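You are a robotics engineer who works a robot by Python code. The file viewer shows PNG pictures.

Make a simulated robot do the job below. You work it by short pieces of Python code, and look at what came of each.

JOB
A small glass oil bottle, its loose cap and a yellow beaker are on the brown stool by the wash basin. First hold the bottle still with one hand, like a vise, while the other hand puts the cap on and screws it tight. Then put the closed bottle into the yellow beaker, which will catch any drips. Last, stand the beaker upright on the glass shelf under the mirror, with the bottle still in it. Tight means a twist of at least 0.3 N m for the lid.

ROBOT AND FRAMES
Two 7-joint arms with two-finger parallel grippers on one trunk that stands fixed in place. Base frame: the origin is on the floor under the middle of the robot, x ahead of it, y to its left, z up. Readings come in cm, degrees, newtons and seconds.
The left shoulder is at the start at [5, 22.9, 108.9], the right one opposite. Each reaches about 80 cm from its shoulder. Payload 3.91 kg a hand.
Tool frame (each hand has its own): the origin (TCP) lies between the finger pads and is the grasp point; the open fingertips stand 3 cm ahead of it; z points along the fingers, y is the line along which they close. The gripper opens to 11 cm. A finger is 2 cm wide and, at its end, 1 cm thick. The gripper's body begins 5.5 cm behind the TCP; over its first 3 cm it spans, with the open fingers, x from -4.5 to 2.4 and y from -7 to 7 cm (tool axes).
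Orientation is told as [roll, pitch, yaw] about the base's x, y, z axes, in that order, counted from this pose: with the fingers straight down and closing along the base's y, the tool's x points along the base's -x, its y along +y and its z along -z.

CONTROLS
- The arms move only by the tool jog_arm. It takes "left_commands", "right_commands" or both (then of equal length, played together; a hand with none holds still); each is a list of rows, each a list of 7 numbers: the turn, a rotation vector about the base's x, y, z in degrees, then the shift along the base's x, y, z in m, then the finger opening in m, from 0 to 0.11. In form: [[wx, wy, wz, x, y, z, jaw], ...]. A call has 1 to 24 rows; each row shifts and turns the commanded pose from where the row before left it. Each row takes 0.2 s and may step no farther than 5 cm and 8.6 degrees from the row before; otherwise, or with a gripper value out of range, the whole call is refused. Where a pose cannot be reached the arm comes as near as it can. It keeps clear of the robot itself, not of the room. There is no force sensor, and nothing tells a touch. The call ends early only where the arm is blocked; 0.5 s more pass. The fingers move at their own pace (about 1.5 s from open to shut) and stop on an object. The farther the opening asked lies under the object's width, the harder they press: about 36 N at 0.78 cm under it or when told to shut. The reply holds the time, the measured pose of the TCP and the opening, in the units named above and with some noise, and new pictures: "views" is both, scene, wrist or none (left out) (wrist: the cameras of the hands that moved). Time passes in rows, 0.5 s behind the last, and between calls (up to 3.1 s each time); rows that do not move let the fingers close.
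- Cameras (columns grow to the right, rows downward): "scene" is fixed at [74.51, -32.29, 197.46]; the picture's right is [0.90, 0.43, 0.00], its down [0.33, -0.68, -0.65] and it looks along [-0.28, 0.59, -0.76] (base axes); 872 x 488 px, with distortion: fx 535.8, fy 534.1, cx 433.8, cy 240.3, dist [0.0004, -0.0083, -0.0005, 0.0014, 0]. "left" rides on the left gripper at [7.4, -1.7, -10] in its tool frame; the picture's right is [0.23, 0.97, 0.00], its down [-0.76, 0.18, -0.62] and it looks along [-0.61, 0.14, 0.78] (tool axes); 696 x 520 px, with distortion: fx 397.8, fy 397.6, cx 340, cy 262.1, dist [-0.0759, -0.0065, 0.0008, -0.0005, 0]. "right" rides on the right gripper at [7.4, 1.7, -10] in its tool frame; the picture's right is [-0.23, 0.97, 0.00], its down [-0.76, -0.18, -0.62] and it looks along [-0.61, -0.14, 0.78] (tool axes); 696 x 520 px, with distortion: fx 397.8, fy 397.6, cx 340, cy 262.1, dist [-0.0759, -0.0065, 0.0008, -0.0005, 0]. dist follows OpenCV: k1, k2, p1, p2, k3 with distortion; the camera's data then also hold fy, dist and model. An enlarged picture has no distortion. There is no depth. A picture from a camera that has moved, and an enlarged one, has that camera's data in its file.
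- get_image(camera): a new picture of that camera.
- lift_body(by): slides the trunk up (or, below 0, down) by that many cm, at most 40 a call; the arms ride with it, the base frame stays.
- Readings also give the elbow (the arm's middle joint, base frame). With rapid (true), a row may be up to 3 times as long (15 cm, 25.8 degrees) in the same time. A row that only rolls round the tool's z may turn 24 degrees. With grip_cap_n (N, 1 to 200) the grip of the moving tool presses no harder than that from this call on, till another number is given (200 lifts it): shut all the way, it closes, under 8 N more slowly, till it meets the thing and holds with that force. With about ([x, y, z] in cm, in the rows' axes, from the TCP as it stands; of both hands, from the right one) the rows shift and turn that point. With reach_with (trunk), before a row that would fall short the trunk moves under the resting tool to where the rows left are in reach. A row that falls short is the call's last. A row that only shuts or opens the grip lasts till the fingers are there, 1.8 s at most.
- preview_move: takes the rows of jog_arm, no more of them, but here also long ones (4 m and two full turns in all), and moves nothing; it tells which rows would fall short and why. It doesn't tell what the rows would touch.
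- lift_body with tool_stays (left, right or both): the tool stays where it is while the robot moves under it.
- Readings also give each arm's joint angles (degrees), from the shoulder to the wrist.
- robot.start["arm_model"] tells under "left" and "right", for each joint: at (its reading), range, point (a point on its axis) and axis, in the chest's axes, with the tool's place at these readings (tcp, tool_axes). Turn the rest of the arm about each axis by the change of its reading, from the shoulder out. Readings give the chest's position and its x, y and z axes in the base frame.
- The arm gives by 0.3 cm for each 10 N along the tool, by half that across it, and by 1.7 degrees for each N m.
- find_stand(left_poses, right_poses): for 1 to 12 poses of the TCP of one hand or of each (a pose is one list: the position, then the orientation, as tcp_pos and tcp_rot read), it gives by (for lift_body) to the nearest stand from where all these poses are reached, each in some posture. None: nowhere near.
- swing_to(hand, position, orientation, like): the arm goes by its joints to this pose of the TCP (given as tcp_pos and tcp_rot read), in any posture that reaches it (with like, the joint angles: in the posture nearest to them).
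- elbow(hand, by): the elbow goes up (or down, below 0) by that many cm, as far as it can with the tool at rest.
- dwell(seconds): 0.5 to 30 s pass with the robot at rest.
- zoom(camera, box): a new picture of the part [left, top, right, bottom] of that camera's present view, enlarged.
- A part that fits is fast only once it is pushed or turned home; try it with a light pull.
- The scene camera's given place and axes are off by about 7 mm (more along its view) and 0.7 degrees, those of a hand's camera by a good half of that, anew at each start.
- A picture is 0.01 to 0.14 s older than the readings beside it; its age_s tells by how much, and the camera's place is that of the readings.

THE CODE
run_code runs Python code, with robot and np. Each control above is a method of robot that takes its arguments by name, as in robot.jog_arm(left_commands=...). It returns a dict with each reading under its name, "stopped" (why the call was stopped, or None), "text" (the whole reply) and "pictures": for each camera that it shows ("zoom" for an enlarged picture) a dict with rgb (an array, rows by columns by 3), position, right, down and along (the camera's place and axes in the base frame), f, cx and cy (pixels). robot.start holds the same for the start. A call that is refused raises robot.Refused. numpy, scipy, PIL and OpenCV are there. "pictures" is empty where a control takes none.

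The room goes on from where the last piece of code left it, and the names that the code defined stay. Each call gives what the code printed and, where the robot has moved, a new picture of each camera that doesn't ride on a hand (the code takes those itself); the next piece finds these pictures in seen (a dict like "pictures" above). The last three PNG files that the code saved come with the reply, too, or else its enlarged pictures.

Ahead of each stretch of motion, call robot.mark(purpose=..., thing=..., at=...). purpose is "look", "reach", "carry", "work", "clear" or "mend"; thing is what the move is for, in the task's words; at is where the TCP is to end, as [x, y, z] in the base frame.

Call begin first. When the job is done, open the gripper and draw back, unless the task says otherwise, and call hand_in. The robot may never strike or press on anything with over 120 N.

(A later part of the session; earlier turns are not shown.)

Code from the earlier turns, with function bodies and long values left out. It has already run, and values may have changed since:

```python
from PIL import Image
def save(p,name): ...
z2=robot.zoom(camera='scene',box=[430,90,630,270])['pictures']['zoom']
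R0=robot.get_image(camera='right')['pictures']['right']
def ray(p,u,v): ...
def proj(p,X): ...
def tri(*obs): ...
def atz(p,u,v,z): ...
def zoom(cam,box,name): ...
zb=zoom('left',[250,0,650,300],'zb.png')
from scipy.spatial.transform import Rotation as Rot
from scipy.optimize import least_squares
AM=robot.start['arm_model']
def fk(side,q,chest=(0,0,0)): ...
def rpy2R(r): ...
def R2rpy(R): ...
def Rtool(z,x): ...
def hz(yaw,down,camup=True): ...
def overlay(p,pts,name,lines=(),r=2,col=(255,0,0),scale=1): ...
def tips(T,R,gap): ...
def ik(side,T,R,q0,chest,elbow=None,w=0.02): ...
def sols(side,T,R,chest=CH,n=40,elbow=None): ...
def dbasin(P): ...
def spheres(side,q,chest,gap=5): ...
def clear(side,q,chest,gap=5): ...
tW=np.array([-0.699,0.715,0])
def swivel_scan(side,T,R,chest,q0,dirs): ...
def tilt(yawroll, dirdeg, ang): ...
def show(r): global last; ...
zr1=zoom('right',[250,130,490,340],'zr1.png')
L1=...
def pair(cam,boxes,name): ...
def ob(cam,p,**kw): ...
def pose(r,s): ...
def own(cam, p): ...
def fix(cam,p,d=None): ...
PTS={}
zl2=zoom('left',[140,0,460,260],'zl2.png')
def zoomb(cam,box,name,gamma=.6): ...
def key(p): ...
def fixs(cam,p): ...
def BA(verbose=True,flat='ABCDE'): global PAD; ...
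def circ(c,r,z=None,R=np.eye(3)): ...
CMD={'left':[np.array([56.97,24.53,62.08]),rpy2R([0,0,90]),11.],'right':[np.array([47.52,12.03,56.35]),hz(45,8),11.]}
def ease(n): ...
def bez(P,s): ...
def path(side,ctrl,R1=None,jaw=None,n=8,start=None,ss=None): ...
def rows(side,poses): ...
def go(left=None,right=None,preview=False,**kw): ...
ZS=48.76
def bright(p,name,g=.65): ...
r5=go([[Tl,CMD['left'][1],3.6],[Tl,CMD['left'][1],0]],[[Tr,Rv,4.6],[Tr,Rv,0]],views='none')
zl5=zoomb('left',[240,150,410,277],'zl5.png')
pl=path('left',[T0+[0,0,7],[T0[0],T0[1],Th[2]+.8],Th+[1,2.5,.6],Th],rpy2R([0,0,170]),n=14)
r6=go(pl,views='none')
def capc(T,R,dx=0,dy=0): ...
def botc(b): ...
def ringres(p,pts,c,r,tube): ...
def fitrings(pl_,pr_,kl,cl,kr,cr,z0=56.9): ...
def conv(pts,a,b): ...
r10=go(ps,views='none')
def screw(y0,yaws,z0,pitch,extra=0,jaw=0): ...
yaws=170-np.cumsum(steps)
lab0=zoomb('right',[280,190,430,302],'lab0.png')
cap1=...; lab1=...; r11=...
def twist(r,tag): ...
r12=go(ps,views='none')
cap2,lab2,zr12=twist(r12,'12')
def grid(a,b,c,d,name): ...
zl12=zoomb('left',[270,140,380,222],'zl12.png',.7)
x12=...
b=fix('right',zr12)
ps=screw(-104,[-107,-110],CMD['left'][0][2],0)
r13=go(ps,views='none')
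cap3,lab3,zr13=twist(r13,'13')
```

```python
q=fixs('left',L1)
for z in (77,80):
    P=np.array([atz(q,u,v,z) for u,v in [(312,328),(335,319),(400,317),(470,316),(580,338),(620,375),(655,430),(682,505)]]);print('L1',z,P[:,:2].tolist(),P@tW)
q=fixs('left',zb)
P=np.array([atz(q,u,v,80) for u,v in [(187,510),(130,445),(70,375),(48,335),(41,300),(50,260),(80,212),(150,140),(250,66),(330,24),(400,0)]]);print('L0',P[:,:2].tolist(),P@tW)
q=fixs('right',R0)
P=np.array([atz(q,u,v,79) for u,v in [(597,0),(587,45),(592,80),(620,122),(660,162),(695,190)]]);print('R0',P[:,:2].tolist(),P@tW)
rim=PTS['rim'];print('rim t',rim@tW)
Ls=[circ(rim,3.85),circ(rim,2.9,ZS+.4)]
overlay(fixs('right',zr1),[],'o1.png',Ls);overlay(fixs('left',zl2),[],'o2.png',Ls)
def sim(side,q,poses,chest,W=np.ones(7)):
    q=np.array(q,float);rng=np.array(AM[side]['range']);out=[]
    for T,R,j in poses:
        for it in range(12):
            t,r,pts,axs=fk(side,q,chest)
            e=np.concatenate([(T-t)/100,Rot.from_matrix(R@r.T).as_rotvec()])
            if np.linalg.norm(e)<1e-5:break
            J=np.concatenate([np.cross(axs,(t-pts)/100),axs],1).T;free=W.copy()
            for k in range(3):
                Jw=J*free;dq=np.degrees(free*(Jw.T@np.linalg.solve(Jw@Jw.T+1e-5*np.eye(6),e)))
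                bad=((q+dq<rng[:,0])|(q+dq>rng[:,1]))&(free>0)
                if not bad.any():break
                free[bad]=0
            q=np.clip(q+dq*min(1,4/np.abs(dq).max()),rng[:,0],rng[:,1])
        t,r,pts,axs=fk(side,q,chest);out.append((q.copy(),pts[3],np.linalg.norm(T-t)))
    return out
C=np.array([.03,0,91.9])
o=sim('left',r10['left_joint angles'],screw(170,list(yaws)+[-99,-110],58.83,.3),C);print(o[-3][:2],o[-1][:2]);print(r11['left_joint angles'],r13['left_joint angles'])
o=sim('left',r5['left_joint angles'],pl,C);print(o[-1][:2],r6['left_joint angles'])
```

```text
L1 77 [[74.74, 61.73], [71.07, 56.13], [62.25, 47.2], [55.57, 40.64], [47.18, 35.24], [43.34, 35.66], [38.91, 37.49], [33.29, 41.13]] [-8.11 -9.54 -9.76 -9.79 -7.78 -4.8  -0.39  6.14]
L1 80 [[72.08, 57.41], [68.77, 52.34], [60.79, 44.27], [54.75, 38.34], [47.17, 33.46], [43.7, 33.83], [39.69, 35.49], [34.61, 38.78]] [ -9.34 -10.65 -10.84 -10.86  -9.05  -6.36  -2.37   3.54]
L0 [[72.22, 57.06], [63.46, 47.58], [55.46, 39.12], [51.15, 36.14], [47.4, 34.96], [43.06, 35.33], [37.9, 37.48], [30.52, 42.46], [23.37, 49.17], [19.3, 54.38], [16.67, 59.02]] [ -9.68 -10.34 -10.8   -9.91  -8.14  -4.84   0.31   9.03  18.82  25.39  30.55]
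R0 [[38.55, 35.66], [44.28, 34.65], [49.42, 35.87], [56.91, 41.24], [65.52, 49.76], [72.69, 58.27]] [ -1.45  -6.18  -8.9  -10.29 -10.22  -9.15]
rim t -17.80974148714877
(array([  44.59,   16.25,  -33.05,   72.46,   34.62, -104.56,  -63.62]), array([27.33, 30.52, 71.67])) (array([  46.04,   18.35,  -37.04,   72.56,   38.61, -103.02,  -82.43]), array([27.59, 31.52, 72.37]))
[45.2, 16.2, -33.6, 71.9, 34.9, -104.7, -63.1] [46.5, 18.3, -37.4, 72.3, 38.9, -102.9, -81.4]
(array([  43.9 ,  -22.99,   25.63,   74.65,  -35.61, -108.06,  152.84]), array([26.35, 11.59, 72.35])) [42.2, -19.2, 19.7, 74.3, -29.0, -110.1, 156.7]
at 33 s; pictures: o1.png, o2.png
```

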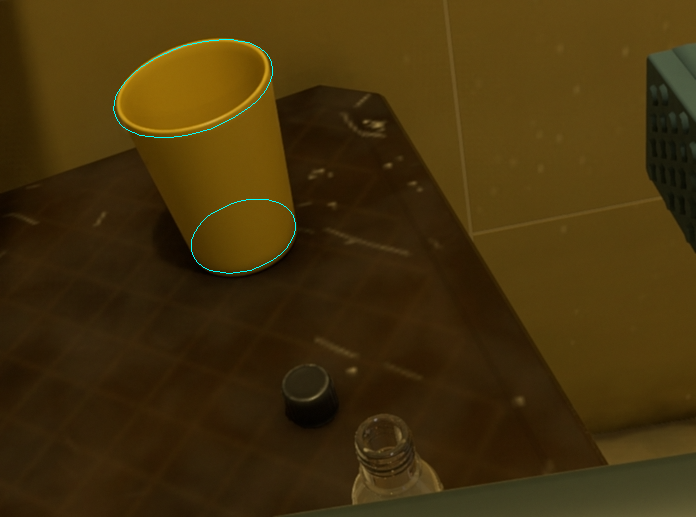

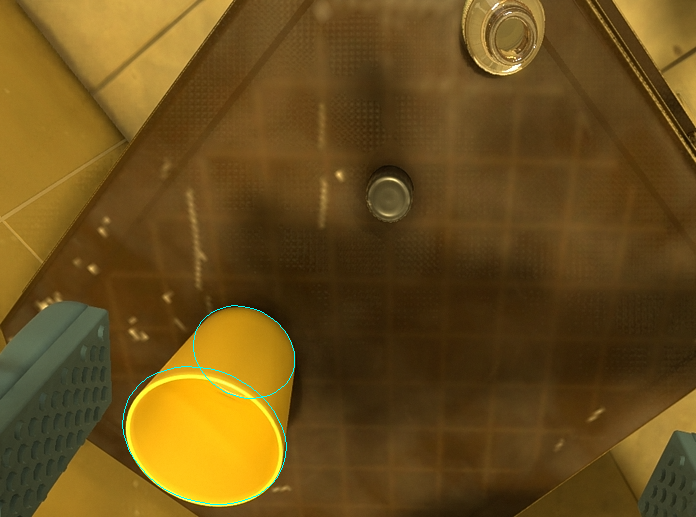

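```python
To,Ro=own('left',zl5);q=fix('left',zl5)
for u,v in [(225,105),(108,110),(60,247),(3,250),(492,166),(600,210),(620,355),(680,378)]:
    o,d=ray(q,u,v);o=Ro.T@(o-To);d=Ro.T@d;print((o+d*(0.9-o[0])/d[0]),end=' ')
print()
BAS=np.array([[72.5,57],[63,46.8],[55.5,39.1],[51.2,35.8],[47.4,34.5],[43.3,34.8],[38,36.8],[30.5,42.1],[23.4,48.9],[19,54.3],[15.5,62],[15.5,68],[19.5,75],[36,92.5]],np.float32)
def spheres(side,q,chest,gap=5):
    T,R,pts,_=fk(side,q,chest);S=[]
    for a in np.linspace(0,1,7): S.append(('upper',pts[1]*(1-a)+pts[3]*a,5))
    S.append(('elbow',pts[3],6.3))
    for a in np.linspace(0,1,10): S.append(('fore',pts[3]*(1-a)+pts[5]*a,4.3))
    S.append(('wrist',pts[5],5.3));S.append(('wrist',T-R[:,2]*13,4))
    for y in(-4.3,0,4.3):
        for z in(-7.5,-10): S.append(('body',T+R@np.array([0,y,z]),3))
    S.append(('motor',T+R@np.array([-3,0,-9]),2.5))
    S.append(('cam',T+R@np.array([8.2,-1.9 if side=='left' else 1.9,-11]),2.8))
    for s in(-1,1):
        for z in(-4,-1,2): S.append(('finger',T+R@np.array([0,s*(gap/2+.7),z]),1.3))
    return S
BK=np.array([64.29,37.94,ZS]);BOT=np.array([54.47,18.95,ZS]);qn=r13['left_joint angles']
def gripT(base,R,zc=8.6,e=1.3): return base+[0,0,zc]-R[:,2]*(3.05-e)
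for th,hd in ((35,60),(35,70),(35,80),(40,60),(40,70),(40,80)):
    R1_=hz(70,90-th);R2_=hz(hd,90-th);far=np.array([np.cos(np.radians(hd)),np.sin(np.radians(hd)),0])
    A=gripT(BOT,R1_);B=gripT(BK+far*.6+[0,0,.3],R2_);H=B+[0,0,10.7]
    p1=path('left',[A],R1_,n=8);p2=path('left',[A+[0,0,10],H+[0,0,1]-(H-A)*[.5,.5,0],H],R2_,n=12,start=p1[-1]);p3=path('left',[B],n=8,start=p2[-1])
    o=sim('left',qn,p1+p2+p3,C)
    print(th,hd,'min',min(clear('left',x[0],C,3) for x in o),'maxerr',round(max(x[2] for x in o),2))
    for i in (7,19,27): print('    ',o[i][0].round(0),o[i][1].round(0),clear('left',o[i][0],C,3))
```

```text
[ 0.9  -1.23  3.27] [ 0.9  -2.19  2.73] [ 0.9  -2.2   0.45] [ 0.9  -2.58  0.26] [0.9  1.22 3.19] [0.9  2.2  2.78] [0.9  2.15 0.48] [0.9  2.62 0.32] 
35 60 min (np.float64(-2.8), 'fore') maxerr 0.0
     [  50.   14.  -58.   75.   14. -110.  -70.] [29. 29. 73.] (np.float64(5.5), 'elbow')
     [  66.   31.  -54.   62.   26.  -93. -102.] [30. 38. 82.] (np.float64(-2.6), 'elbow')
     [ 58.  27. -57.  52.  23. -79. -98.] [30. 36. 78.] (np.float64(-1.7), 'fore')
35 70 min (np.float64(-1.9), 'elbow') maxerr 0.0
     [  50.   14.  -58.   75.   14. -110.  -70.] [29. 29. 73.] (np.float64(5.5), 'elbow')
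     [ 69.  28. -58.  55.  27. -95. -94.] [32. 36. 83.] (np.float64(-1.9), 'elbow')
     [ 62.  23. -60.  43.  24. -82. -90.] [31. 33. 79.] (np.float64(-0.3), 'fore')
35 80 min (np.float64(-1.3), 'elbow') maxerr 0.0
     [  50.   14.  -58.   75.   14. -110.  -70.] [29. 29. 73.] (np.float64(5.5), 'elbow')
     [ 74.  24. -64.  45.  31. -97. -86.] [33. 34. 85.] (np.float64(-0.5), 'elbow')
     [ 67.  17. -66.  30.  29. -82. -84.] [33. 30. 81.] (np.float64(1.4), 'fore')
40 60 min (np.float64(-2.9), 'elbow') maxerr 0.0
     [  50.   13.  -61.   73.   11. -111.  -69.] [29. 28. 73.] (np.float64(6.0), 'elbow')
     [ 66.  33. -60.  65.  25. -92. -97.] [30. 38. 82.] (np.float64(-2.9), 'elbow')
     [ 59.  28. -63.  54.  21. -79. -92.] [30. 36. 78.] (np.float64(-1.2), 'fore')
40 70 min (np.float64(-2.1), 'elbow') maxerr 0.0
     [  50.   13.  -61.   73.   11. -111.  -69.] [29. 28. 73.] (np.float64(6.0), 'elbow')
     [ 70.  29. -64.  57.  27. -95. -89.] [32. 36. 83.] (np.float64(-2.0), 'elbow')
     [ 63.  23. -67.  44.  24. -82. -85.] [31. 33. 79.] (np.float64(0.1), 'fore')
40 80 min (np.float64(-1.1), 'elbow') maxerr 0.0
     [  50.   13.  -61.   73.   11. -111.  -69.] [29. 28. 73.] (np.float64(6.0), 'elbow')
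     [ 75.  24. -70.  47.  31. -96. -82.] [33. 34. 85.] (np.float64(-0.4), 'elbow')
     [ 68.  16. -72.  30.  29. -82. -80.] [33. 30. 81.] (np.float64(2.2), 'elbow')
at 33 s; pictures: none, as the robot has not moved
```

```python
def run(q0,th,hd,hd1,up,C=C,verbose=True):
    R1_=hz(hd1,90-th,up);R2_=hz(hd,90-th,up);far=np.array([np.cos(np.radians(hd)),np.sin(np.radians(hd)),0])
    A=gripT(BOT,R1_);B=gripT(BK+far*.6+[0,0,.3],R2_);H=B+[0,0,10.7]
    if up: p1=path('left',[A],R1_,n=8)
    else:
        p0=path('left',[CMD['left'][0]],rpy2R([0,0,-20]),n=6);p1=p0+path('left',[A],R1_,n=8,start=p0[-1])
    p2=path('left',[A+[0,0,10],H+[0,0,1]-(H-A)*[.5,.5,0],H],R2_,n=12,start=p1[-1]);p3=path('left',[B],n=8,start=p2[-1])
    o=sim('left',q0,p1+p2+p3,C)
    print(th,hd,up,'min',min(clear('left',x[0],C,3) for x in o),'maxerr',round(max(x[2] for x in o),2))
    if verbose:
      for i in (-21,-9,-1): print('    ',o[i][0].round(0),o[i][1].round(0),clear('left',o[i][0],C,3))
    return o
qd,e,pts=ik('left',CMD['left'][0],CMD['left'][1],np.array(qn),C,np.array([26,21,60]),.01);print(qd,pts[3])
for th,hd in ((35,65),(35,75),(35,82),(40,75)): run(qd,th,hd,70,True)
for th,hd in ((35,65),(35,75),(35,82),(40,75)): run(qn,th,hd,70,False)
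```

```text
[  38.13   -3.13   -3.21   72.51   -0.51 -110.74 -105.72] [25.71 21.1  68.79]
35 65 True min (np.float64(1.6), 'body') maxerr 0.0
     [  34.   -3.  -25.   75.  -24. -108.  -95.] [24. 20. 67.] (np.float64(13.5), 'cam')
     [  55.   13.  -14.   59.  -13.  -97. -118.] [31. 29. 76.] (np.float64(1.6), 'body')
     [  50.   11.  -15.   48.  -14.  -82. -112.] [29. 29. 74.] (np.float64(1.7), 'body')
35 75 True min (np.float64(2.6), 'cam') maxerr 0.0
     [  34.   -3.  -25.   75.  -24. -108.  -95.] [24. 20. 67.] (np.float64(13.5), 'cam')
     [  59.    9.  -10.   51.  -20.  -98. -111.] [32. 28. 78.] (np.float64(2.7), 'body')
     [  55.    8.  -11.   37.  -21.  -83. -103.] [31. 27. 76.] (np.float64(2.6), 'cam')
35 82 True min (np.float64(2.8), 'cam') maxerr 0.0
     [  34.   -3.  -25.   75.  -24. -108.  -95.] [24. 20. 67.] (np.float64(13.5), 'cam')
     [  62.    6.   -6.   43.  -26.  -98. -106.] [33. 26. 79.] (np.float64(3.0), 'cam')
     [ 61.   5.  -6.  26. -27. -81. -96.] [33. 25. 78.] (np.float64(2.8), 'cam')
40 75 True min (np.float64(3.1), 'body') maxerr 0.0
     [  34.   -3.  -28.   73.  -28. -107.  -93.] [24. 20. 67.] (np.float64(14.5), 'cam')
     [  57.    9.  -13.   52.  -23.  -97. -109.] [32. 27. 77.] (np.float64(3.1), 'body')
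     [  54.    8.  -14.   38.  -24.  -82. -100.] [31. 26. 75.] (np.float64(3.2), 'body')
35 65 False min (np.float64(1.6), 'body') maxerr 0.0
     [  33.   -6.  -21.   75.  -30. -106.   82.] [23. 19. 67.] (np.float64(16.1), 'body')
     [ 54.  10.  -9.  59. -18. -96.  59.] [31. 28. 76.] (np.float64(1.6), 'body')
     [ 49.   9.  -9.  48. -19. -82.  66.] [29. 28. 73.] (np.float64(1.7), 'body')
35 75 False min (np.float64(2.7), 'body') maxerr 0.0
     [  33.   -6.  -21.   75.  -30. -106.   82.] [23. 19. 67.] (np.float64(16.1), 'body')
     [ 59.   8.  -8.  51. -22. -97.  68.] [32. 27. 78.] (np.float64(2.7), 'body')
     [ 55.   7.  -9.  37. -23. -83.  76.] [31. 26. 76.] (np.float64(2.8), 'body')
35 82 False min (np.float64(3.5), 'body') maxerr 0.0
     [  33.   -6.  -21.   75.  -30. -106.   82.] [23. 19. 67.] (np.float64(16.1), 'body')
     [ 62.   7.  -7.  43. -25. -98.  75.] [33. 26. 79.] (np.float64(3.5), 'body')
     [ 61.   6.  -8.  26. -25. -82.  84.] [33. 26. 78.] (np.float64(3.5), 'body')
40 75 False min (np.float64(3.1), 'body') maxerr 0.0
     [  33.   -6.  -23.   73.  -34. -105.   84.] [23. 19. 67.] (np.float64(16.5), 'finger')
     [ 57.   8. -10.  52. -26. -97.  70.] [32. 27. 77.] (np.float64(3.1), 'body')
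     [ 53.   7. -11.  38. -27. -82.  79.] [31. 26. 75.] (np.float64(3.2), 'body')
at 33 s; pictures: none, as the robot has not moved
```

```python
Rg=hz(72,50);A=gripT(BOT,Rg,zc=8.6,e=1.3)
TL0,RL0,_=CMD['left'];TR0,RR0,_=CMD['right']
Rr=hz(30,12);TRr=np.array([41,-8,59.])
pr=[[TR0,RR0,0],[TR0,RR0,5.5]]+path('right',[TR0-RR0[:,2]*11,TR0-RR0[:,2]*14+[2,-3,1],TRr],Rr,5.5,n=14)
pl=[[TL0,RL0,4.2]]*7+path('left',[A],Rg,4.2,n=9)
print(len(pl),len(pr),np.abs(np.array(rows('left',pl))[:,:3]).max(),np.linalg.norm(np.array(rows('right',pr))[:,3:6],axis=1).max())
oL=sim('left',qn,pl,C);oR=sim('right',r13['right_joint angles'],pr,C)
for i,(a,b) in enumerate(zip(oL,oR)):
    SL=spheres('left',a[0],C,4.2);SR=spheres('right',b[0],C,5.5)
    d=min((round(np.linalg.norm(c1-c2)-r1-r2,1),n1,n2) for n1,c1,r1 in SL for n2,c2,r2 in SR)
    print(i,pr[i][0],d,b[1].round(0),b[0].round(0))
go(pl,pr,preview=True)
for el in ([24,21,55],[24,15,55],[24,26,55]):
    qd,e,pts=ik('left',A,Rg,oL[-1][0],C,np.array(el),.01);print(qd.round(0),pts[3])
```

```text
16 16 6.277825196067605 0.03075466269698484
0 [53.85 18.27 52.  ] (np.float64(1.9), 'finger', 'finger') [ 28. -16.  72.] [  50.   -9. -107.   41.  -75.  -31.  -30.]
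1 [53.85 18.27 52.  ] (np.float64(1.9), 'finger', 'finger') [ 28. -16.  72.] [  50.   -9. -107.   41.  -75.  -31.  -30.]
2 [53.52 17.94 52.07] (np.float64(2.0), 'finger', 'finger') [ 28. -17.  72.] [  50.   -8. -107.   44.  -73.  -31.  -33.]
3 [52.64 17.01 52.25] (np.float64(2.1), 'finger', 'finger') [ 28. -19.  72.] [  50.   -4. -105.   50.  -70.  -33.  -40.]
4 [51.42 15.63 52.54] (np.float64(1.9), 'finger', 'finger') [ 28. -21.  71.] [  49.   -0. -104.   58.  -65.  -34.  -47.]
5 [50.07 13.91 52.92] (np.float64(2.5), 'finger', 'finger') [ 28. -23.  71.] [  49.    4. -104.   66.  -60.  -37.  -54.]
6 [48.74 11.93 53.38] (np.float64(3.9), 'finger', 'finger') [ 28. -26.  71.] [  49.    9. -104.   73.  -57.  -40.  -59.]
7 [47.52  9.72 53.92] (np.float64(5.9), 'finger', 'finger') [ 28. -28.  71.] [  48.   13. -104.   80.  -54.  -43.  -63.]
8 [46.43  7.3  54.55] (np.float64(8.1), 'finger', 'finger') [ 27. -31.  71.] [  48.   18. -104.   87.  -52.  -46.  -65.]
9 [45.42  4.68 55.27] (np.float64(10.7), 'finger', 'finger') [ 27. -33.  72.] [  48.   23. -104.   93.  -51.  -49.  -68.]
10 [44.46  1.92 56.06] (np.float64(11.7), 'motor', 'finger') [ 26. -36.  73.] [  48.   28. -105.   99.  -50.  -51.  -69.]
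11 [43.52 -0.89 56.88] (np.float64(12.0), 'motor', 'finger') [ 25. -38.  74.] [  48.   33. -105.  104.  -50.  -52.  -70.]
12 [42.6  -3.56 57.67] (np.float64(12.7), 'motor', 'finger') [ 24. -40.  74.] [  49.   38. -106.  109.  -51.  -53.  -70.]
13 [41.8  -5.84 58.35] (np.float64(13.6), 'motor', 'finger') [ 23. -42.  75.] [  49.   42. -106.  113.  -52.  -54.  -70.]
14 [41.22 -7.42 58.82] (np.float64(13.8), 'wrist', 'finger') [ 22. -44.  76.] [  49.   45. -107.  116.  -52.  -54.  -70.]
15 [41. -8. 59.] (np.float64(13.6), 'wrist', 'finger') [ 22. -44.  76.] [  49.   46. -107.  116.  -53.  -54.  -69.]
preview: every row is in reach
[  34.   -6.  -25.   72.  -32. -107.  -94.] [23.73 18.96 67.42]
[  32.  -12.  -16.   72.  -43. -102.  -99.] [22.53 15.91 67.21]
[  36.   -1.  -32.   72.  -24. -109.  -89.] [24.76 21.13 67.97]
at 33 s; pictures: scene
```

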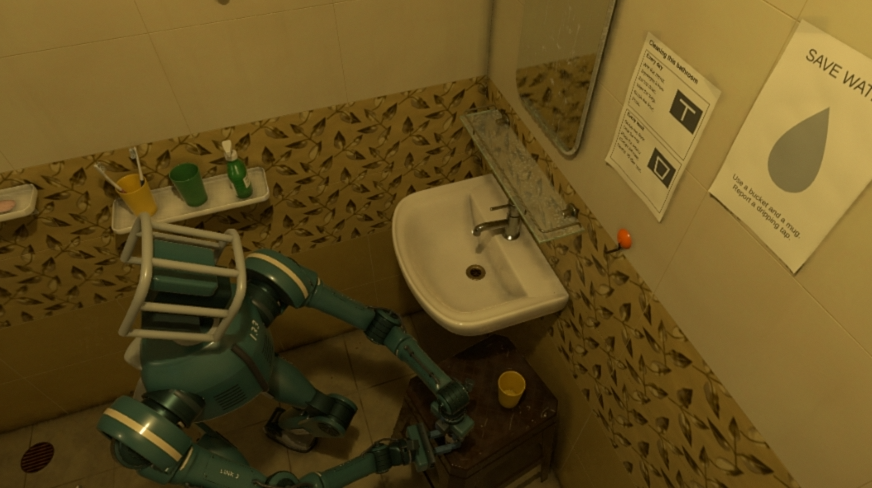

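```python
pr=[[TR0,RR0,0],[TR0,RR0,5.5]]+path('right',[TR0-RR0[:,2]*11,TR0-RR0[:,2]*14+[2,-3,1],TRr],Rr,5.5,n=11)
robot.mark(purpose='clear',thing='oil bottle',at=[float(x) for x in TRr])
r14=go([[TL0,RL0,4.2]]*len(pr),pr,views='wrist')
R14=r14['pictures']['right'];bright(R14,'r14.png');zl14=zoomb('left',[220,110,430,267],'zl14.png')
```

```text
t 36.3 stopped None
  left [54.49, 18.83, 58.57] [0.0, 0.1, -110.2] 4.26 [46.5, 18.4, -37.7, 72.3, 39.0, -102.7, -82.3] el [27.92, 31.32, 72.49]
  right [41.04, -8.06, 59.06] [0.3, 77.7, -149.6] 5.51 [49.4, 46.4, -107.2, 116.5, -52.2, -54.1, -69.4] el [21.96, -43.8, 76.38]
  chest [0.05, -0.01, 91.79]
  err left [ 0.11 -0.1   0.03] [ 0.09 -0.03 -0.2 ]
  err right [ 0.04 -0.06  0.06] [-0.21  0.23  0.11]
at 36 s; pictures: scene, r14.png, zl14.png
```

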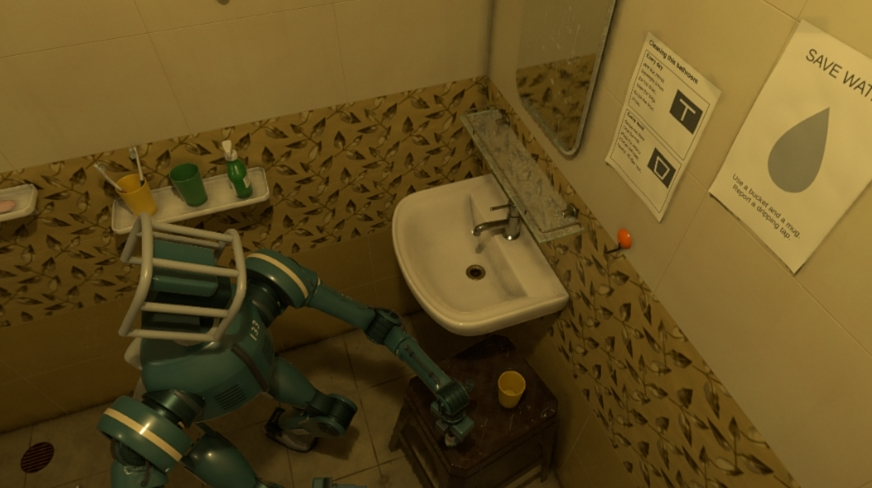

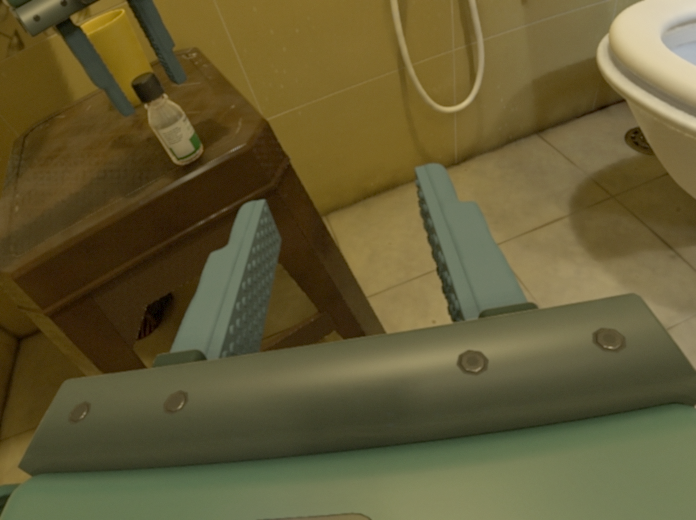

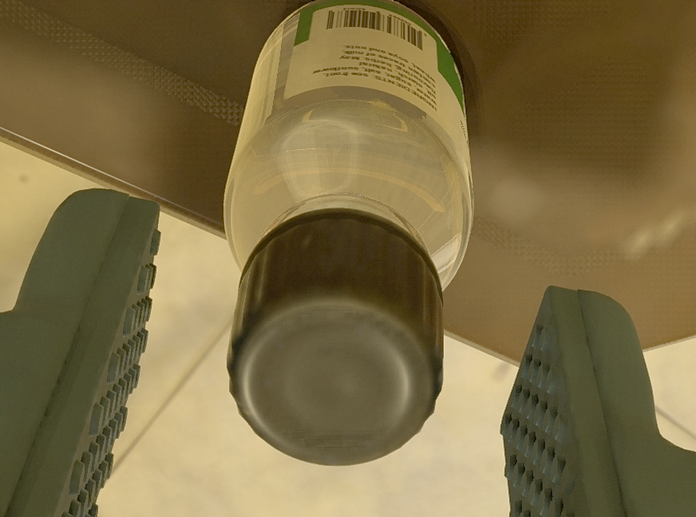

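```python
BOT=np.array([54.45,19.0,ZS]);A=gripT(BOT,Rg,zc=8.55,e=1.3)
robot.mark(purpose='reach',thing='closed bottle',at=[float(x) for x in A.round(1)])
r15=go(path('left',[A],Rg,4.2,n=8),views='none')
r16=show(robot.elbow(hand='left',by=-6));print(r16['text'][:200])
zl16=zoomb('left',[220,110,430,267],'zl16.png');zr16=zoomb('right',[60,30,260,180],'zr16.png')
```

```text
t 38.2 stopped None
  left [54.24, 17.78, 58.62] [0.2, 40.0, -108.0] 4.26 [50.5, 12.0, -60.8, 71.7, 11.0, -111.1, -67.9] el [29.34, 27.79, 73.16]
  right [41.07, -8.01, 59.03] [0.1, 77.9, -149.6] 5.51 [49.3, 46.3, -107.2, 116.4, -52.3, -54.1, -69.3] el [21.96, -43.8, 76.38]
  chest [0.05, -0.01, 91.79]
  err left [ 0.14 -0.15 -0.03] [-0.05 -0.15 -0.13]
  err right [ 0.07 -0.01  0.03] [-0.07  0.08  0.3 ]
t 39.7 stopped None
  left [54.21, 17.81, 58.59] [0.0, 39.7, -108.1] 4.26 [34.3, -5.3, -25.3, 71.6, -31.1, -106.6, -93.3] el [23.7, 19.23, 67.34]
  right [41.07, -8.02, 59.04] [0.1, 77.9, -149.6] 5.51 [49.2, 46.2, -107.2, 116.2, -52.4, -54.1, -69.2] el [21.96, -43.8, 76.38]
  chest [-0.04, 0.03, 91.83]
t: 39.7
left_tcp_pos: [54.21, 17.81, 58.59]
left_tcp_rot: [0.0, 39.7, -108.1]
left_finger_gap: 4.26
left_joint angles: [34.3, -5.3, -25.3, 71.6, -31.1, -106.6, -93.3]
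left_elbow: [23.7, 19.23, 67.34]
at 40 s; pictures: scene, zl16.png, zr16.png
```

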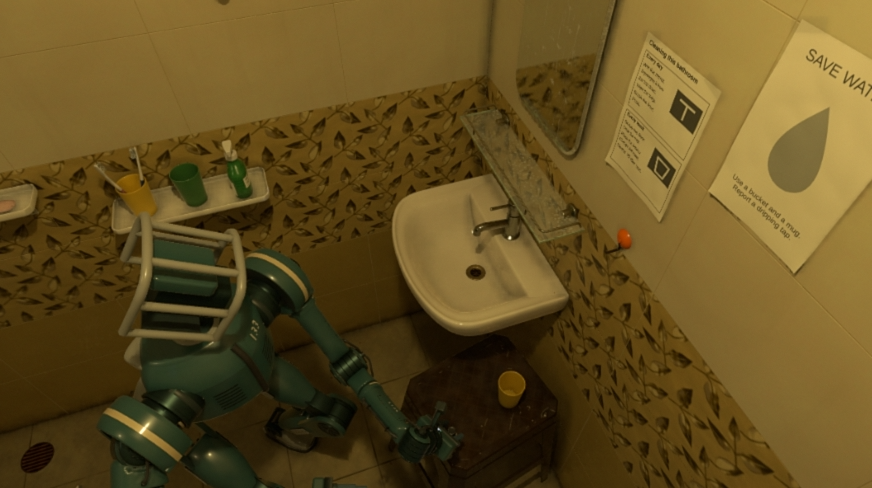

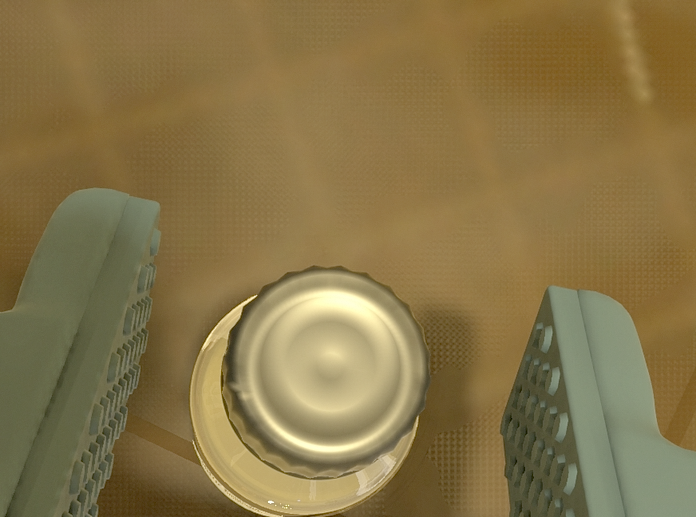

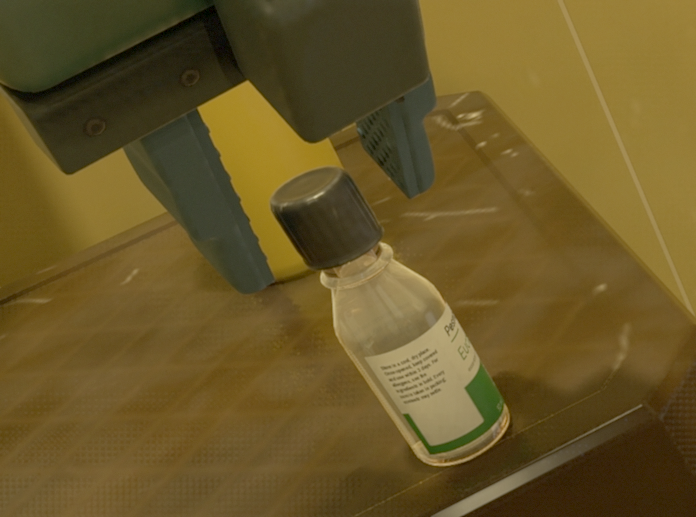

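```python
To,Ro=own('left',zl16);P=atz(fix('left',zl16),327,368,57.0);print(To,P,'tool',Ro.T@(P-To))
CMD['left'][0]=CMD['left'][0].copy()
qn=r16['left_joint angles']
def heading(h): return np.array([np.cos(np.radians(h)),np.sin(np.radians(h)),0])
for hd in (72,76,80):
    R2_=hz(hd,50);B=gripT(BK+heading(hd)*.6+[0,0,.3],R2_,zc=8.55);H=B+[0,0,10.6]
    p2=path('left',[A+[0,0,9],A+[1,1,13],H+[0,0,1]-(H-A)*[.4,.4,0],H],R2_,0,n=14);p3=path('left',[B],n=8,start=p2[-1])
    o=sim('left',qn,p2+p3,C)
    print(hd,B,[ (float(c[0]),c[1]) for c in [clear('left',x[0],C,3) for x in o[9::3]]],'maxerr',round(max(x[2] for x in o),2),o[13][0].round(0),o[-1][0].round(0))
for T,R,j in p2:
    b=T+R[:,2]*1.75-[0,0,8.55];print(b,round(float(np.linalg.norm((b-BK)[:2])),1),end=' | ')
```

```text
[54.16 17.91 58.62] [54.45 19.16 57.  ] tool [-0.05 -0.12  2.06]
72 [64.13 37.44 58.95] [(5.9, 'finger'), (3.0, 'body'), (2.8, 'body'), (2.8, 'body'), (2.9, 'body')] maxerr 0.0 [  55.    7.   -8.   55.  -27.  -95. -114.] [  51.    6.   -8.   42.  -28.  -81. -105.]
76 [64.16 37.43 58.95] [(5.9, 'finger'), (3.4, 'body'), (3.2, 'body'), (3.2, 'body'), (3.3, 'cam')] maxerr 0.0 [  57.    6.   -7.   51.  -29.  -96. -111.] [  54.    5.   -8.   37.  -30.  -81. -101.]
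80 [64.2  37.42 58.95] [(6.0, 'finger'), (3.7, 'finger'), (3.5, 'cam'), (3.5, 'cam'), (3.5, 'cam')] maxerr 0.0 [  59.    5.   -5.   46.  -32.  -96. -107.] [ 58.   4.  -6.  30. -33. -81. -96.]
[54.45 19.   49.28] 21.3 | [54.46 19.03 50.66] 21.3 | [54.53 19.14 52.59] 21.2 | [54.74 19.48 54.72] 20.8 | [55.16 20.23 56.73] 19.9 | [55.87 21.56 58.38] 18.4 | [56.9  23.54 59.54] 16.2 | [58.19 26.11 60.19] 13.3 | [59.65 29.05 60.4 ] 10.0 | [61.13 32.02 60.32] 6.7 | [62.45 34.68 60.11] 3.7 | [63.49 36.76 59.88] 1.4 | [64.16 38.07 59.72] 0.2 | [64.39 38.53 59.66] 0.6 |
at 40 s; pictures: none, as the robot has not moved
```

```python
A2=CMD['left'][0]-Rg[:,1]*.1
robot.mark(purpose='reach',thing='closed bottle',at=[float(x) for x in A2.round(1)])
r17=go([[A2,Rg,3.4],[A2,Rg,0]],views='none')
zl17=zoomb('left',[220,150,430,307],'zl17.png')
HD=78;R2_=hz(HD,50);Bp=gripT(BK+heading(HD)*.55+[0,0,.3],R2_,zc=8.55);H=Bp+[0,0,10.6]
p2=path('left',[A2+[0,0,9],A2+[1,1,13],H+[0,0,1]-(H-A2)*[.4,.4,0],H],R2_,0,n=15)
go(p2,preview=True)
if 2.1<r17['left_finger_gap']<2.45:
    robot.mark(purpose='carry',thing='closed bottle',at=[float(x) for x in H.round(1)])
    r18=go(p2,views='wrist');L18=r18['pictures']['left']
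    print(clear('left',r18['left_joint angles'],r18['chest position'],2.3))
    zl18=zoomb('left',[190,150,460,352],'zl18.png',.9);zs18=zoomb('scene',[440,310,580,420],'zs18.png',.8)
```

```text
t 40.4 stopped None
  left [54.15, 17.97, 58.64] [0.0, 39.7, -108.1] 2.24 [34.0, -5.1, -25.5, 72.2, -31.1, -106.9, -93.3] el [23.63, 19.17, 67.61]
  right [41.08, -8.02, 59.03] [0.2, 77.9, -149.6] 5.51 [49.2, 46.2, -107.2, 116.2, -52.4, -54.1, -69.2] el [21.96, -43.8, 76.38]
  chest [-0.04, 0.03, 91.83]
  err left [ 0.14  0.01 -0.01] [-0.29  0.09 -0.1 ]
  err right [ 0.08 -0.02  0.03] [-0.09  0.07  0.2 ]
preview: every row is in reach
t 43.9 stopped None
  left [64.23, 37.33, 69.46] [0.1, 40.1, -102.2] 2.23 [57.9, 5.1, -5.1, 49.2, -32.0, -95.5, -109.6] el [31.98, 25.56, 77.08]
  right [41.07, -8.01, 59.03] [0.2, 77.9, -149.6] 5.51 [49.2, 46.2, -107.2, 116.2, -52.4, -54.1, -69.2] el [21.96, -43.8, 76.38]
  chest [-0.04, 0.03, 91.84]
  err left [ 0.06 -0.05 -0.09] [ 0.08 -0.1  -0.26]
  err right [ 0.07 -0.01  0.03] [-0.09  0.07  0.2 ]
(np.float64(3.4), 'body')
at 44 s; pictures: scene, zl17.png, zl18.png, zs18.png
```

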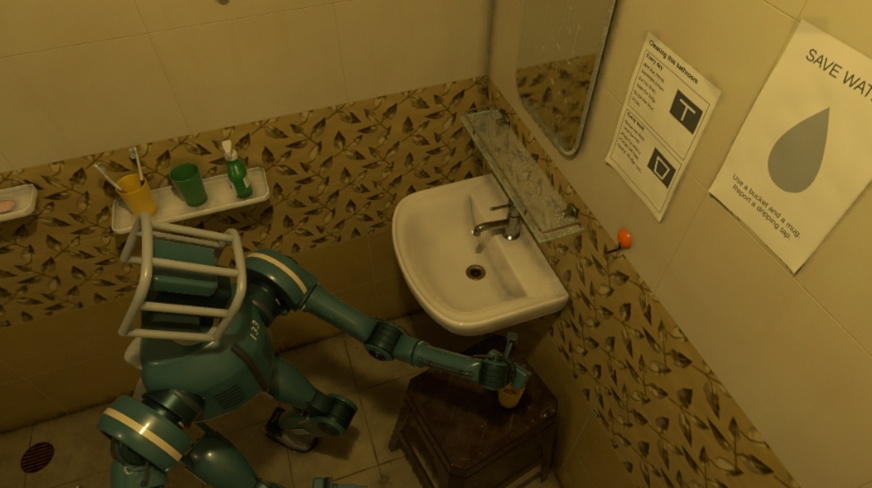

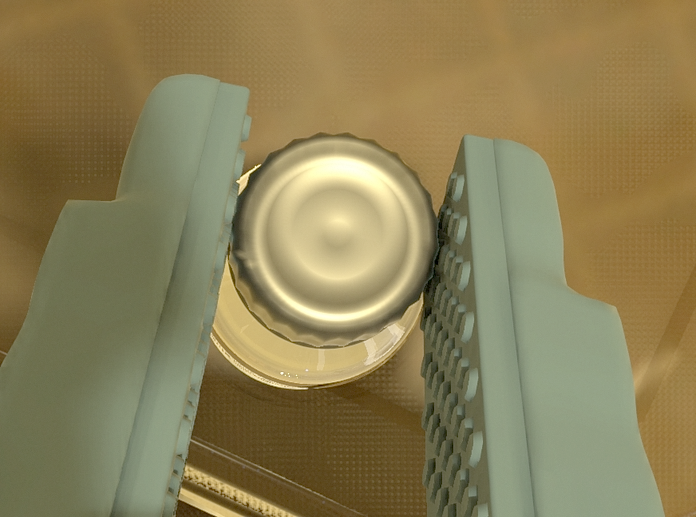

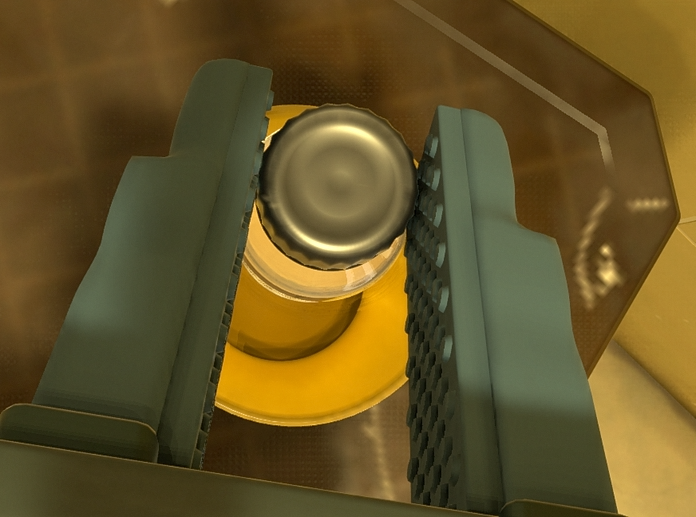

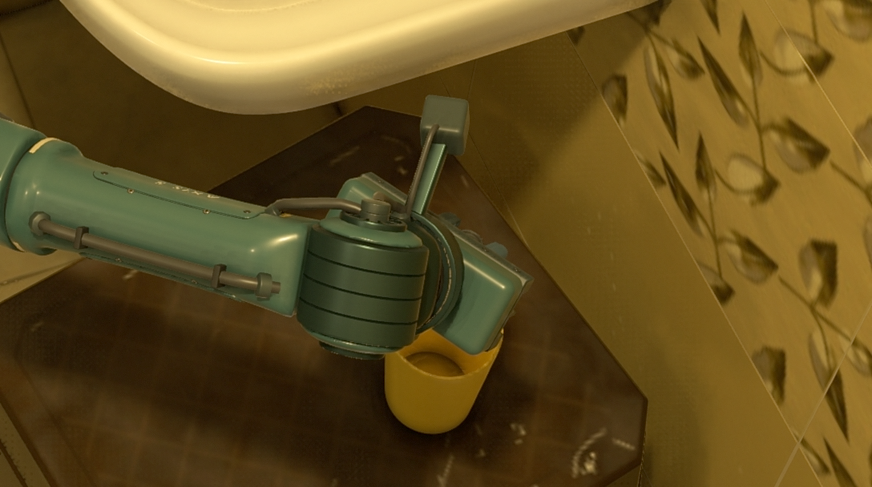

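```python
q=fix('left',zl18);To,Ro=own('left',zl18)
pts=[(216,406),(250,420),(300,426),(350,417),(405,385),(275,106),(315,105)]
s=least_squares(lambda x:ringres(q,pts,np.array([x[0],x[1],58.55]),x[2],.08),[64.3,38,3.7],diff_step=1e-4);print(s.x,s.fun)
cap=atz(q,338,185,To[2]-1.6);print('TCP',To,'cap',cap,'cap-beaker (far,side)',(cap[:2]-s.x[:2])@heading(HD)[:2],(cap[:2]-s.x[:2])@Ro[:2,1],'TCP-beaker',(To[:2]-s.x[:2])@heading(HD)[:2],(To[:2]-s.x[:2])@Ro[:2,1])
for z in (49,49.5):
    s2=least_squares(lambda x:ringres(q,[(226,342),(260,357),(290,360),(330,345),(358,310)],np.array([x[0],x[1],z]),x[2],.01),[64.3,38,2.5],diff_step=1e-4);print(z,s2.x)
overlay(q,[],'o1.png',[circ([s.x[0],s.x[1],58.55],s.x[2])])
zr18=zoomb('right',[20,0,220,150],'zr18.png')
```

```text
[64.26 37.96  3.74] [ 0.01  0.   -0.01 -0.01  0.01 -0.01  0.01]
TCP [64.04 37.41 69.5 ] cap [64.28 38.67 67.9 ] cap-beaker (far,side) 0.6963031392903497 -0.1289410263004773 TCP-beaker -0.5879076497841004 -0.0999628342869434
49 [64.22 38.07  2.8 ]
49.5 [64.2  38.05  2.75]
at 44 s; pictures: o1.png, zr18.png
```

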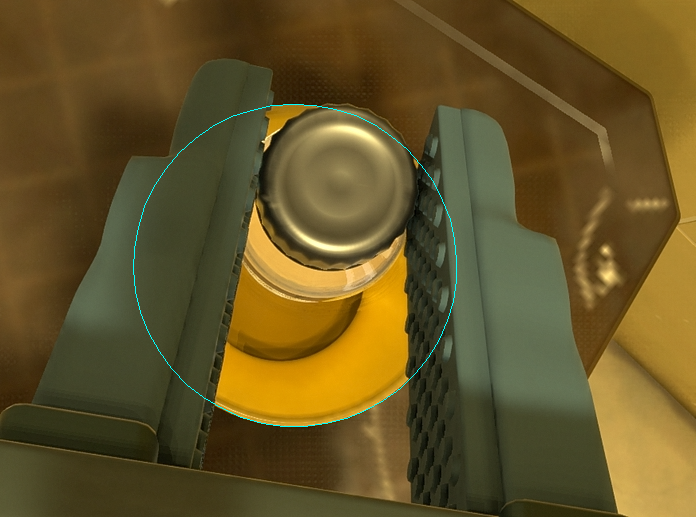

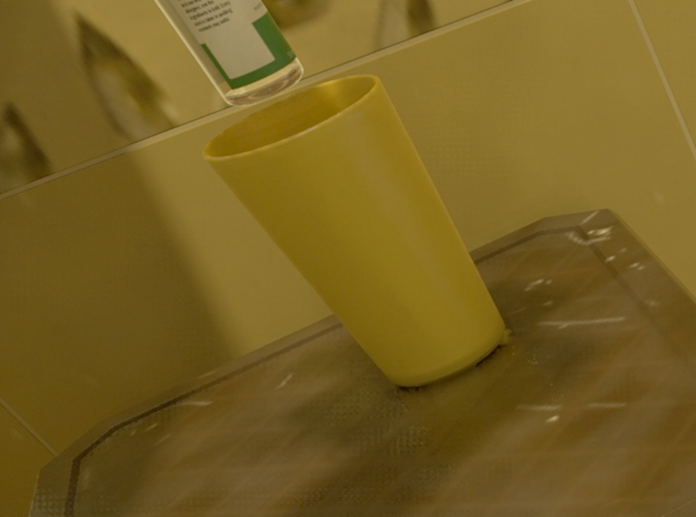

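```python
T0=CMD['left'][0];Bp=T0+R2_[:,1]*.1-heading(HD)*.05;Bp[2]=58.87
ds=[.4,1.4,3.0,4.8,6.5,8.0,9.1,9.8,10.25,10.5];tot=T0[2]-Bp[2];print(tot)
ps=[[np.array([*(T0+(Bp-T0)*min(1,d/3))[:2],T0[2]-d]),R2_,0] for d in ds]+[[Bp,R2_,0]]
robot.mark(purpose='carry',thing='closed bottle',at=[float(x) for x in Bp.round(1)])
r19=go(ps,views='none');print(r19['chest axes'],clear('left',r19['left_joint angles'],r19['chest position'],2.3))
zl19=zoomb('left',[160,120,500,410],'zl19.png',.9);zr19=zoomb('right',[20,0,220,150],'zr19.png');print(own('left',zl19)[0])
```

```text
10.680577775458211
t 46.4 stopped None
  left [64.33, 37.25, 59.1] [-0.1, 40.3, -102.2] 2.23 [56.1, 4.2, -6.3, 32.4, -32.2, -80.7, -98.5] el [31.95, 24.98, 76.23]
  right [41.07, -8.02, 59.04] [0.2, 77.9, -149.6] 5.51 [49.2, 46.2, -107.2, 116.2, -52.4, -54.1, -69.2] el [21.96, -43.8, 76.38]
  chest [-0.05, 0.02, 91.85]
  err left [ 0.07 -0.06  0.23] [ 0.31  0.01 -0.14]
  err right [ 0.07 -0.02  0.04] [-0.09  0.07  0.2 ]
[[1.0, 0.0, 0.0001], [0.0, 1.0, 0.0001], [-0.0001, -0.0001, 1.0]] (np.float64(3.6), 'cam')
[64.27 37.42 58.99]
at 46 s; pictures: scene, zl19.png, zr19.png
```

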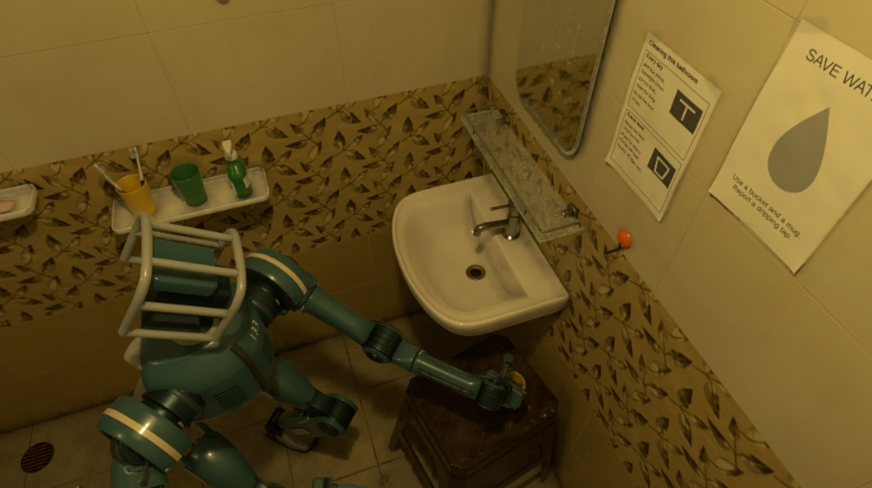

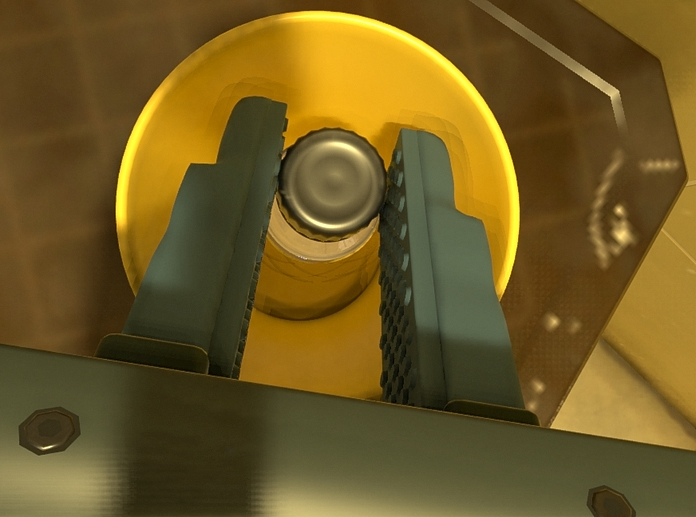

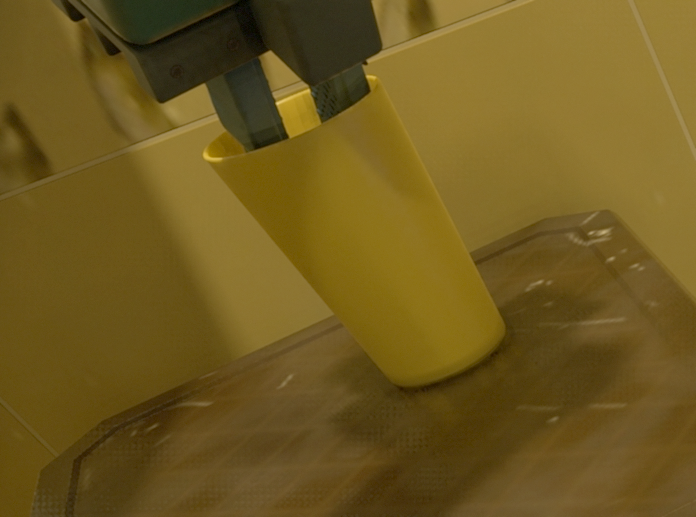

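```python
zsh=zoomb('scene',[450,95,610,255],'zsh.png',.8)
q=fix('scene',z2);SZ=106.45
cs=np.array([atz(q,u,v,SZ) for u,v in [(247,71),(345,52),(583,379),(462,413)]]);print(cs)
tW=(cs[0]-cs[3])/np.linalg.norm(cs[0]-cs[3]);nW=np.array([tW[1],-tW[0],0]);print(tW,nW,'n',cs@nW,'t',cs@tW,'posts',PTS['post1']@nW,PTS['post2']@nW,PTS['post1']@tW,PTS['post2']@tW)
def atn(p,u,v,n):
    o,d=ray(p,u,v);X=o+d*(n-o@nW)/(d@nW);return (round(X@tW,1),round(X[2],1))
nr=PTS['post2']@nW
print('rail',[atn(q,u,v,nr) for u,v in [(284,103),(350,205),(422,312),(462,374)]])
for n in (87.5,89,90): print('mirror',n,[atn(q,u,v,n) for u,v in [(535,172),(470,105),(410,20),(590,50)]])
```

```text
[[ 26.4   83.95 106.45]
 [ 34.41  91.47 106.45]
 [ 69.68  56.49 106.45]
 [ 61.66  48.44 106.45]]
[-0.7   0.71  0.  ] [0.71 0.7  0.  ] n [77.88 88.87 89.25 77.88] t [40.97 40.66 -9.01 -9.07] posts 78.50692501927568 78.7663829518268 32.16200283992035 0.2337663773219579
rail [(np.float64(33.0), np.float64(107.8)), (np.float64(16.5), np.float64(107.9)), (np.float64(1.0), np.float64(108.4)), (np.float64(-6.7), np.float64(108.4))]
mirror 87.5 [(np.float64(1.7), np.float64(121.0)), (np.float64(13.0), np.float64(119.7)), (np.float64(25.4), np.float64(120.4)), (np.float64(-1.4), np.float64(134.8))]
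mirror 89 [(np.float64(3.8), np.float64(119.0)), (np.float64(15.3), np.float64(117.6)), (np.float64(28.1), np.float64(118.4)), (np.float64(0.6), np.float64(133.2))]
mirror 90 [(np.float64(5.1), np.float64(117.7)), (np.float64(16.9), np.float64(116.3)), (np.float64(29.8), np.float64(117.0)), (np.float64(1.9), np.float64(132.1))]
at 46 s; pictures: zsh.png
```

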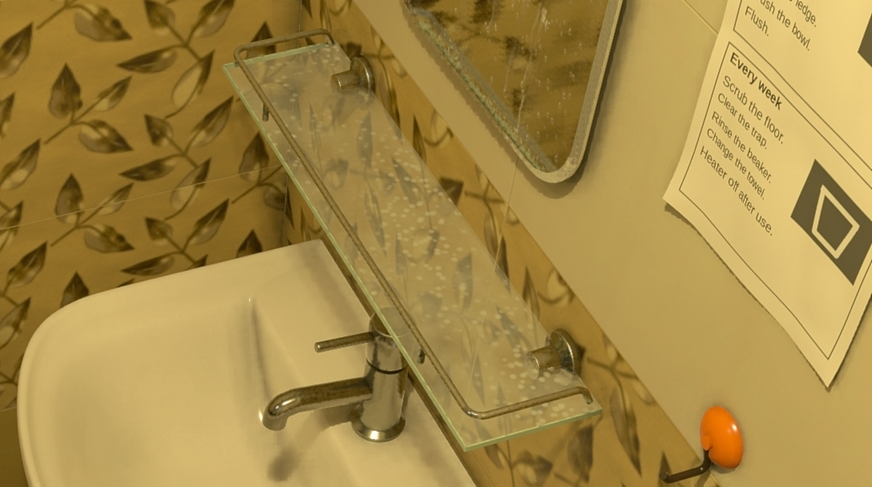

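```python
BK=np.array([64.26,37.96,ZS]);qn=r19['left_joint angles'];T0,R0_,_=CMD['left']
def bT(base,R,h=7.0,ahead=1.0): return base+[0,0,h]-R[:,2]*ahead
def rep(tag,o,Cc,gap=7):
    print('  ',tag,'min',min(clear('left',x[0],Cc,gap) for x in o),'err',round(max(x[2] for x in o),2),o[-1][0].round(0),o[-1][1].round(0))
for hb,db,lift in ((65,30,20),(55,30,20),(60,30,26)):
    Rb=hz(hb,db);G=bT(BK,Rb);U=T0+[0,0,4.6]
    pA=path('left',[U],jaw=2.75,n=4)
    pB=path('left',[U+[0,0,.3]-heading(hb)*2,G-Rb[:,2]*4+[0,0,2],G],Rb,10,n=10,start=pA[-1])
    o=sim('left',qn,pA+pB,C);print(hb,db,lift,G);rep('grasp',o,C,10)
    W=np.array([58,20,G[2]+6]);Rw=hz(50,db)
    pC=path('left',[G+[0,0,3],W+[2,5,-2],W],Rw,0,n=10,start=pB[-1]);o=sim('left',o[-1][0],pC,C);rep('out',o,C)
    print('   lift',min(clear('left',o[-1][0],C+[0,0,d],7) for d in range(lift+1)))
    C2=C+[0,0,lift];W2=W+[0,0,lift];Rs=hz(45,db)
    SB=nW*83.4+tW*12+[0,0,SZ];Hs=bT(SB+[0,0,4.5]-nW*7,Rs)
    pD=path('left',[W2+[0,0,22],[Hs[0]+3,Hs[1]-18,Hs[2]],Hs],Rs,0,n=20,start=[W2,Rw,0]);o=sim('left',o[-1][0],pD,C2);rep('up',o,C2)
    pE=path('left',[bT(SB+[0,0,4.5],Rs),bT(SB,Rs)],n=8,start=pD[-1]);o=sim('left',o[-1][0],pE,C2);rep('place',o,C2)
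```

```text
65 30 20 [63.89 37.18 56.26]
   grasp min (np.float64(2.2), 'finger') err 0.0 [ 43.   6. -18.  44. -43. -72. -94.] [27. 26. 71.]
   out min (np.float64(4.6), 'body') err 0.0 [  29.   -1.  -28.   80.  -46.  -88. -109.] [21. 21. 66.]
   lift (np.float64(11.4), 'finger')
   up min (np.float64(9.0), 'elbow') err 0.0 [  52.   45.   19.   99.    7. -103. -172.] [ 23.  45. 100.]
   place min (np.float64(11.7), 'elbow') err 0.0 [  51.   45.   18.   85.    7.  -87. -172.] [ 23.  45. 100.]
55 30 20 [63.76 37.25 56.26]
   grasp min (np.float64(2.2), 'finger') err 0.0 [  36.   10.  -18.   56.  -39.  -67. -103.] [25. 28. 68.]
   out min (np.float64(3.4), 'body') err 0.0 [  28.   -2.  -27.   80.  -46.  -88. -109.] [21. 21. 66.]
   lift (np.float64(11.4), 'finger')
   up min (np.float64(9.0), 'elbow') err 0.0 [  52.   45.   19.   99.    7. -103. -172.] [ 23.  45. 100.]
   place min (np.float64(11.7), 'elbow') err 0.0 [  51.   45.   18.   85.    7.  -87. -172.] [ 23.  45. 100.]
60 30 26 [63.83 37.21 56.26]
   grasp min (np.float64(2.2), 'finger') err 0.0 [ 39.   8. -18.  50. -42. -70. -98.] [26. 27. 69.]
   out min (np.float64(4.1), 'body') err 0.0 [  29.   -2.  -28.   80.  -46.  -88. -109.] [21. 21. 66.]
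   lift (np.float64(11.4), 'finger')
   up min (np.float64(12.0), 'elbow') err 0.0 [  40.   40.   26.  104.    5.  -97. -172.] [ 21.  44. 101.]
   place min (np.float64(13.9), 'elbow') err 0.0 [  40.   40.   24.   88.    5.  -81. -172.] [ 21.  44. 102.]
at 46 s; pictures: none, as the robot has not moved
```

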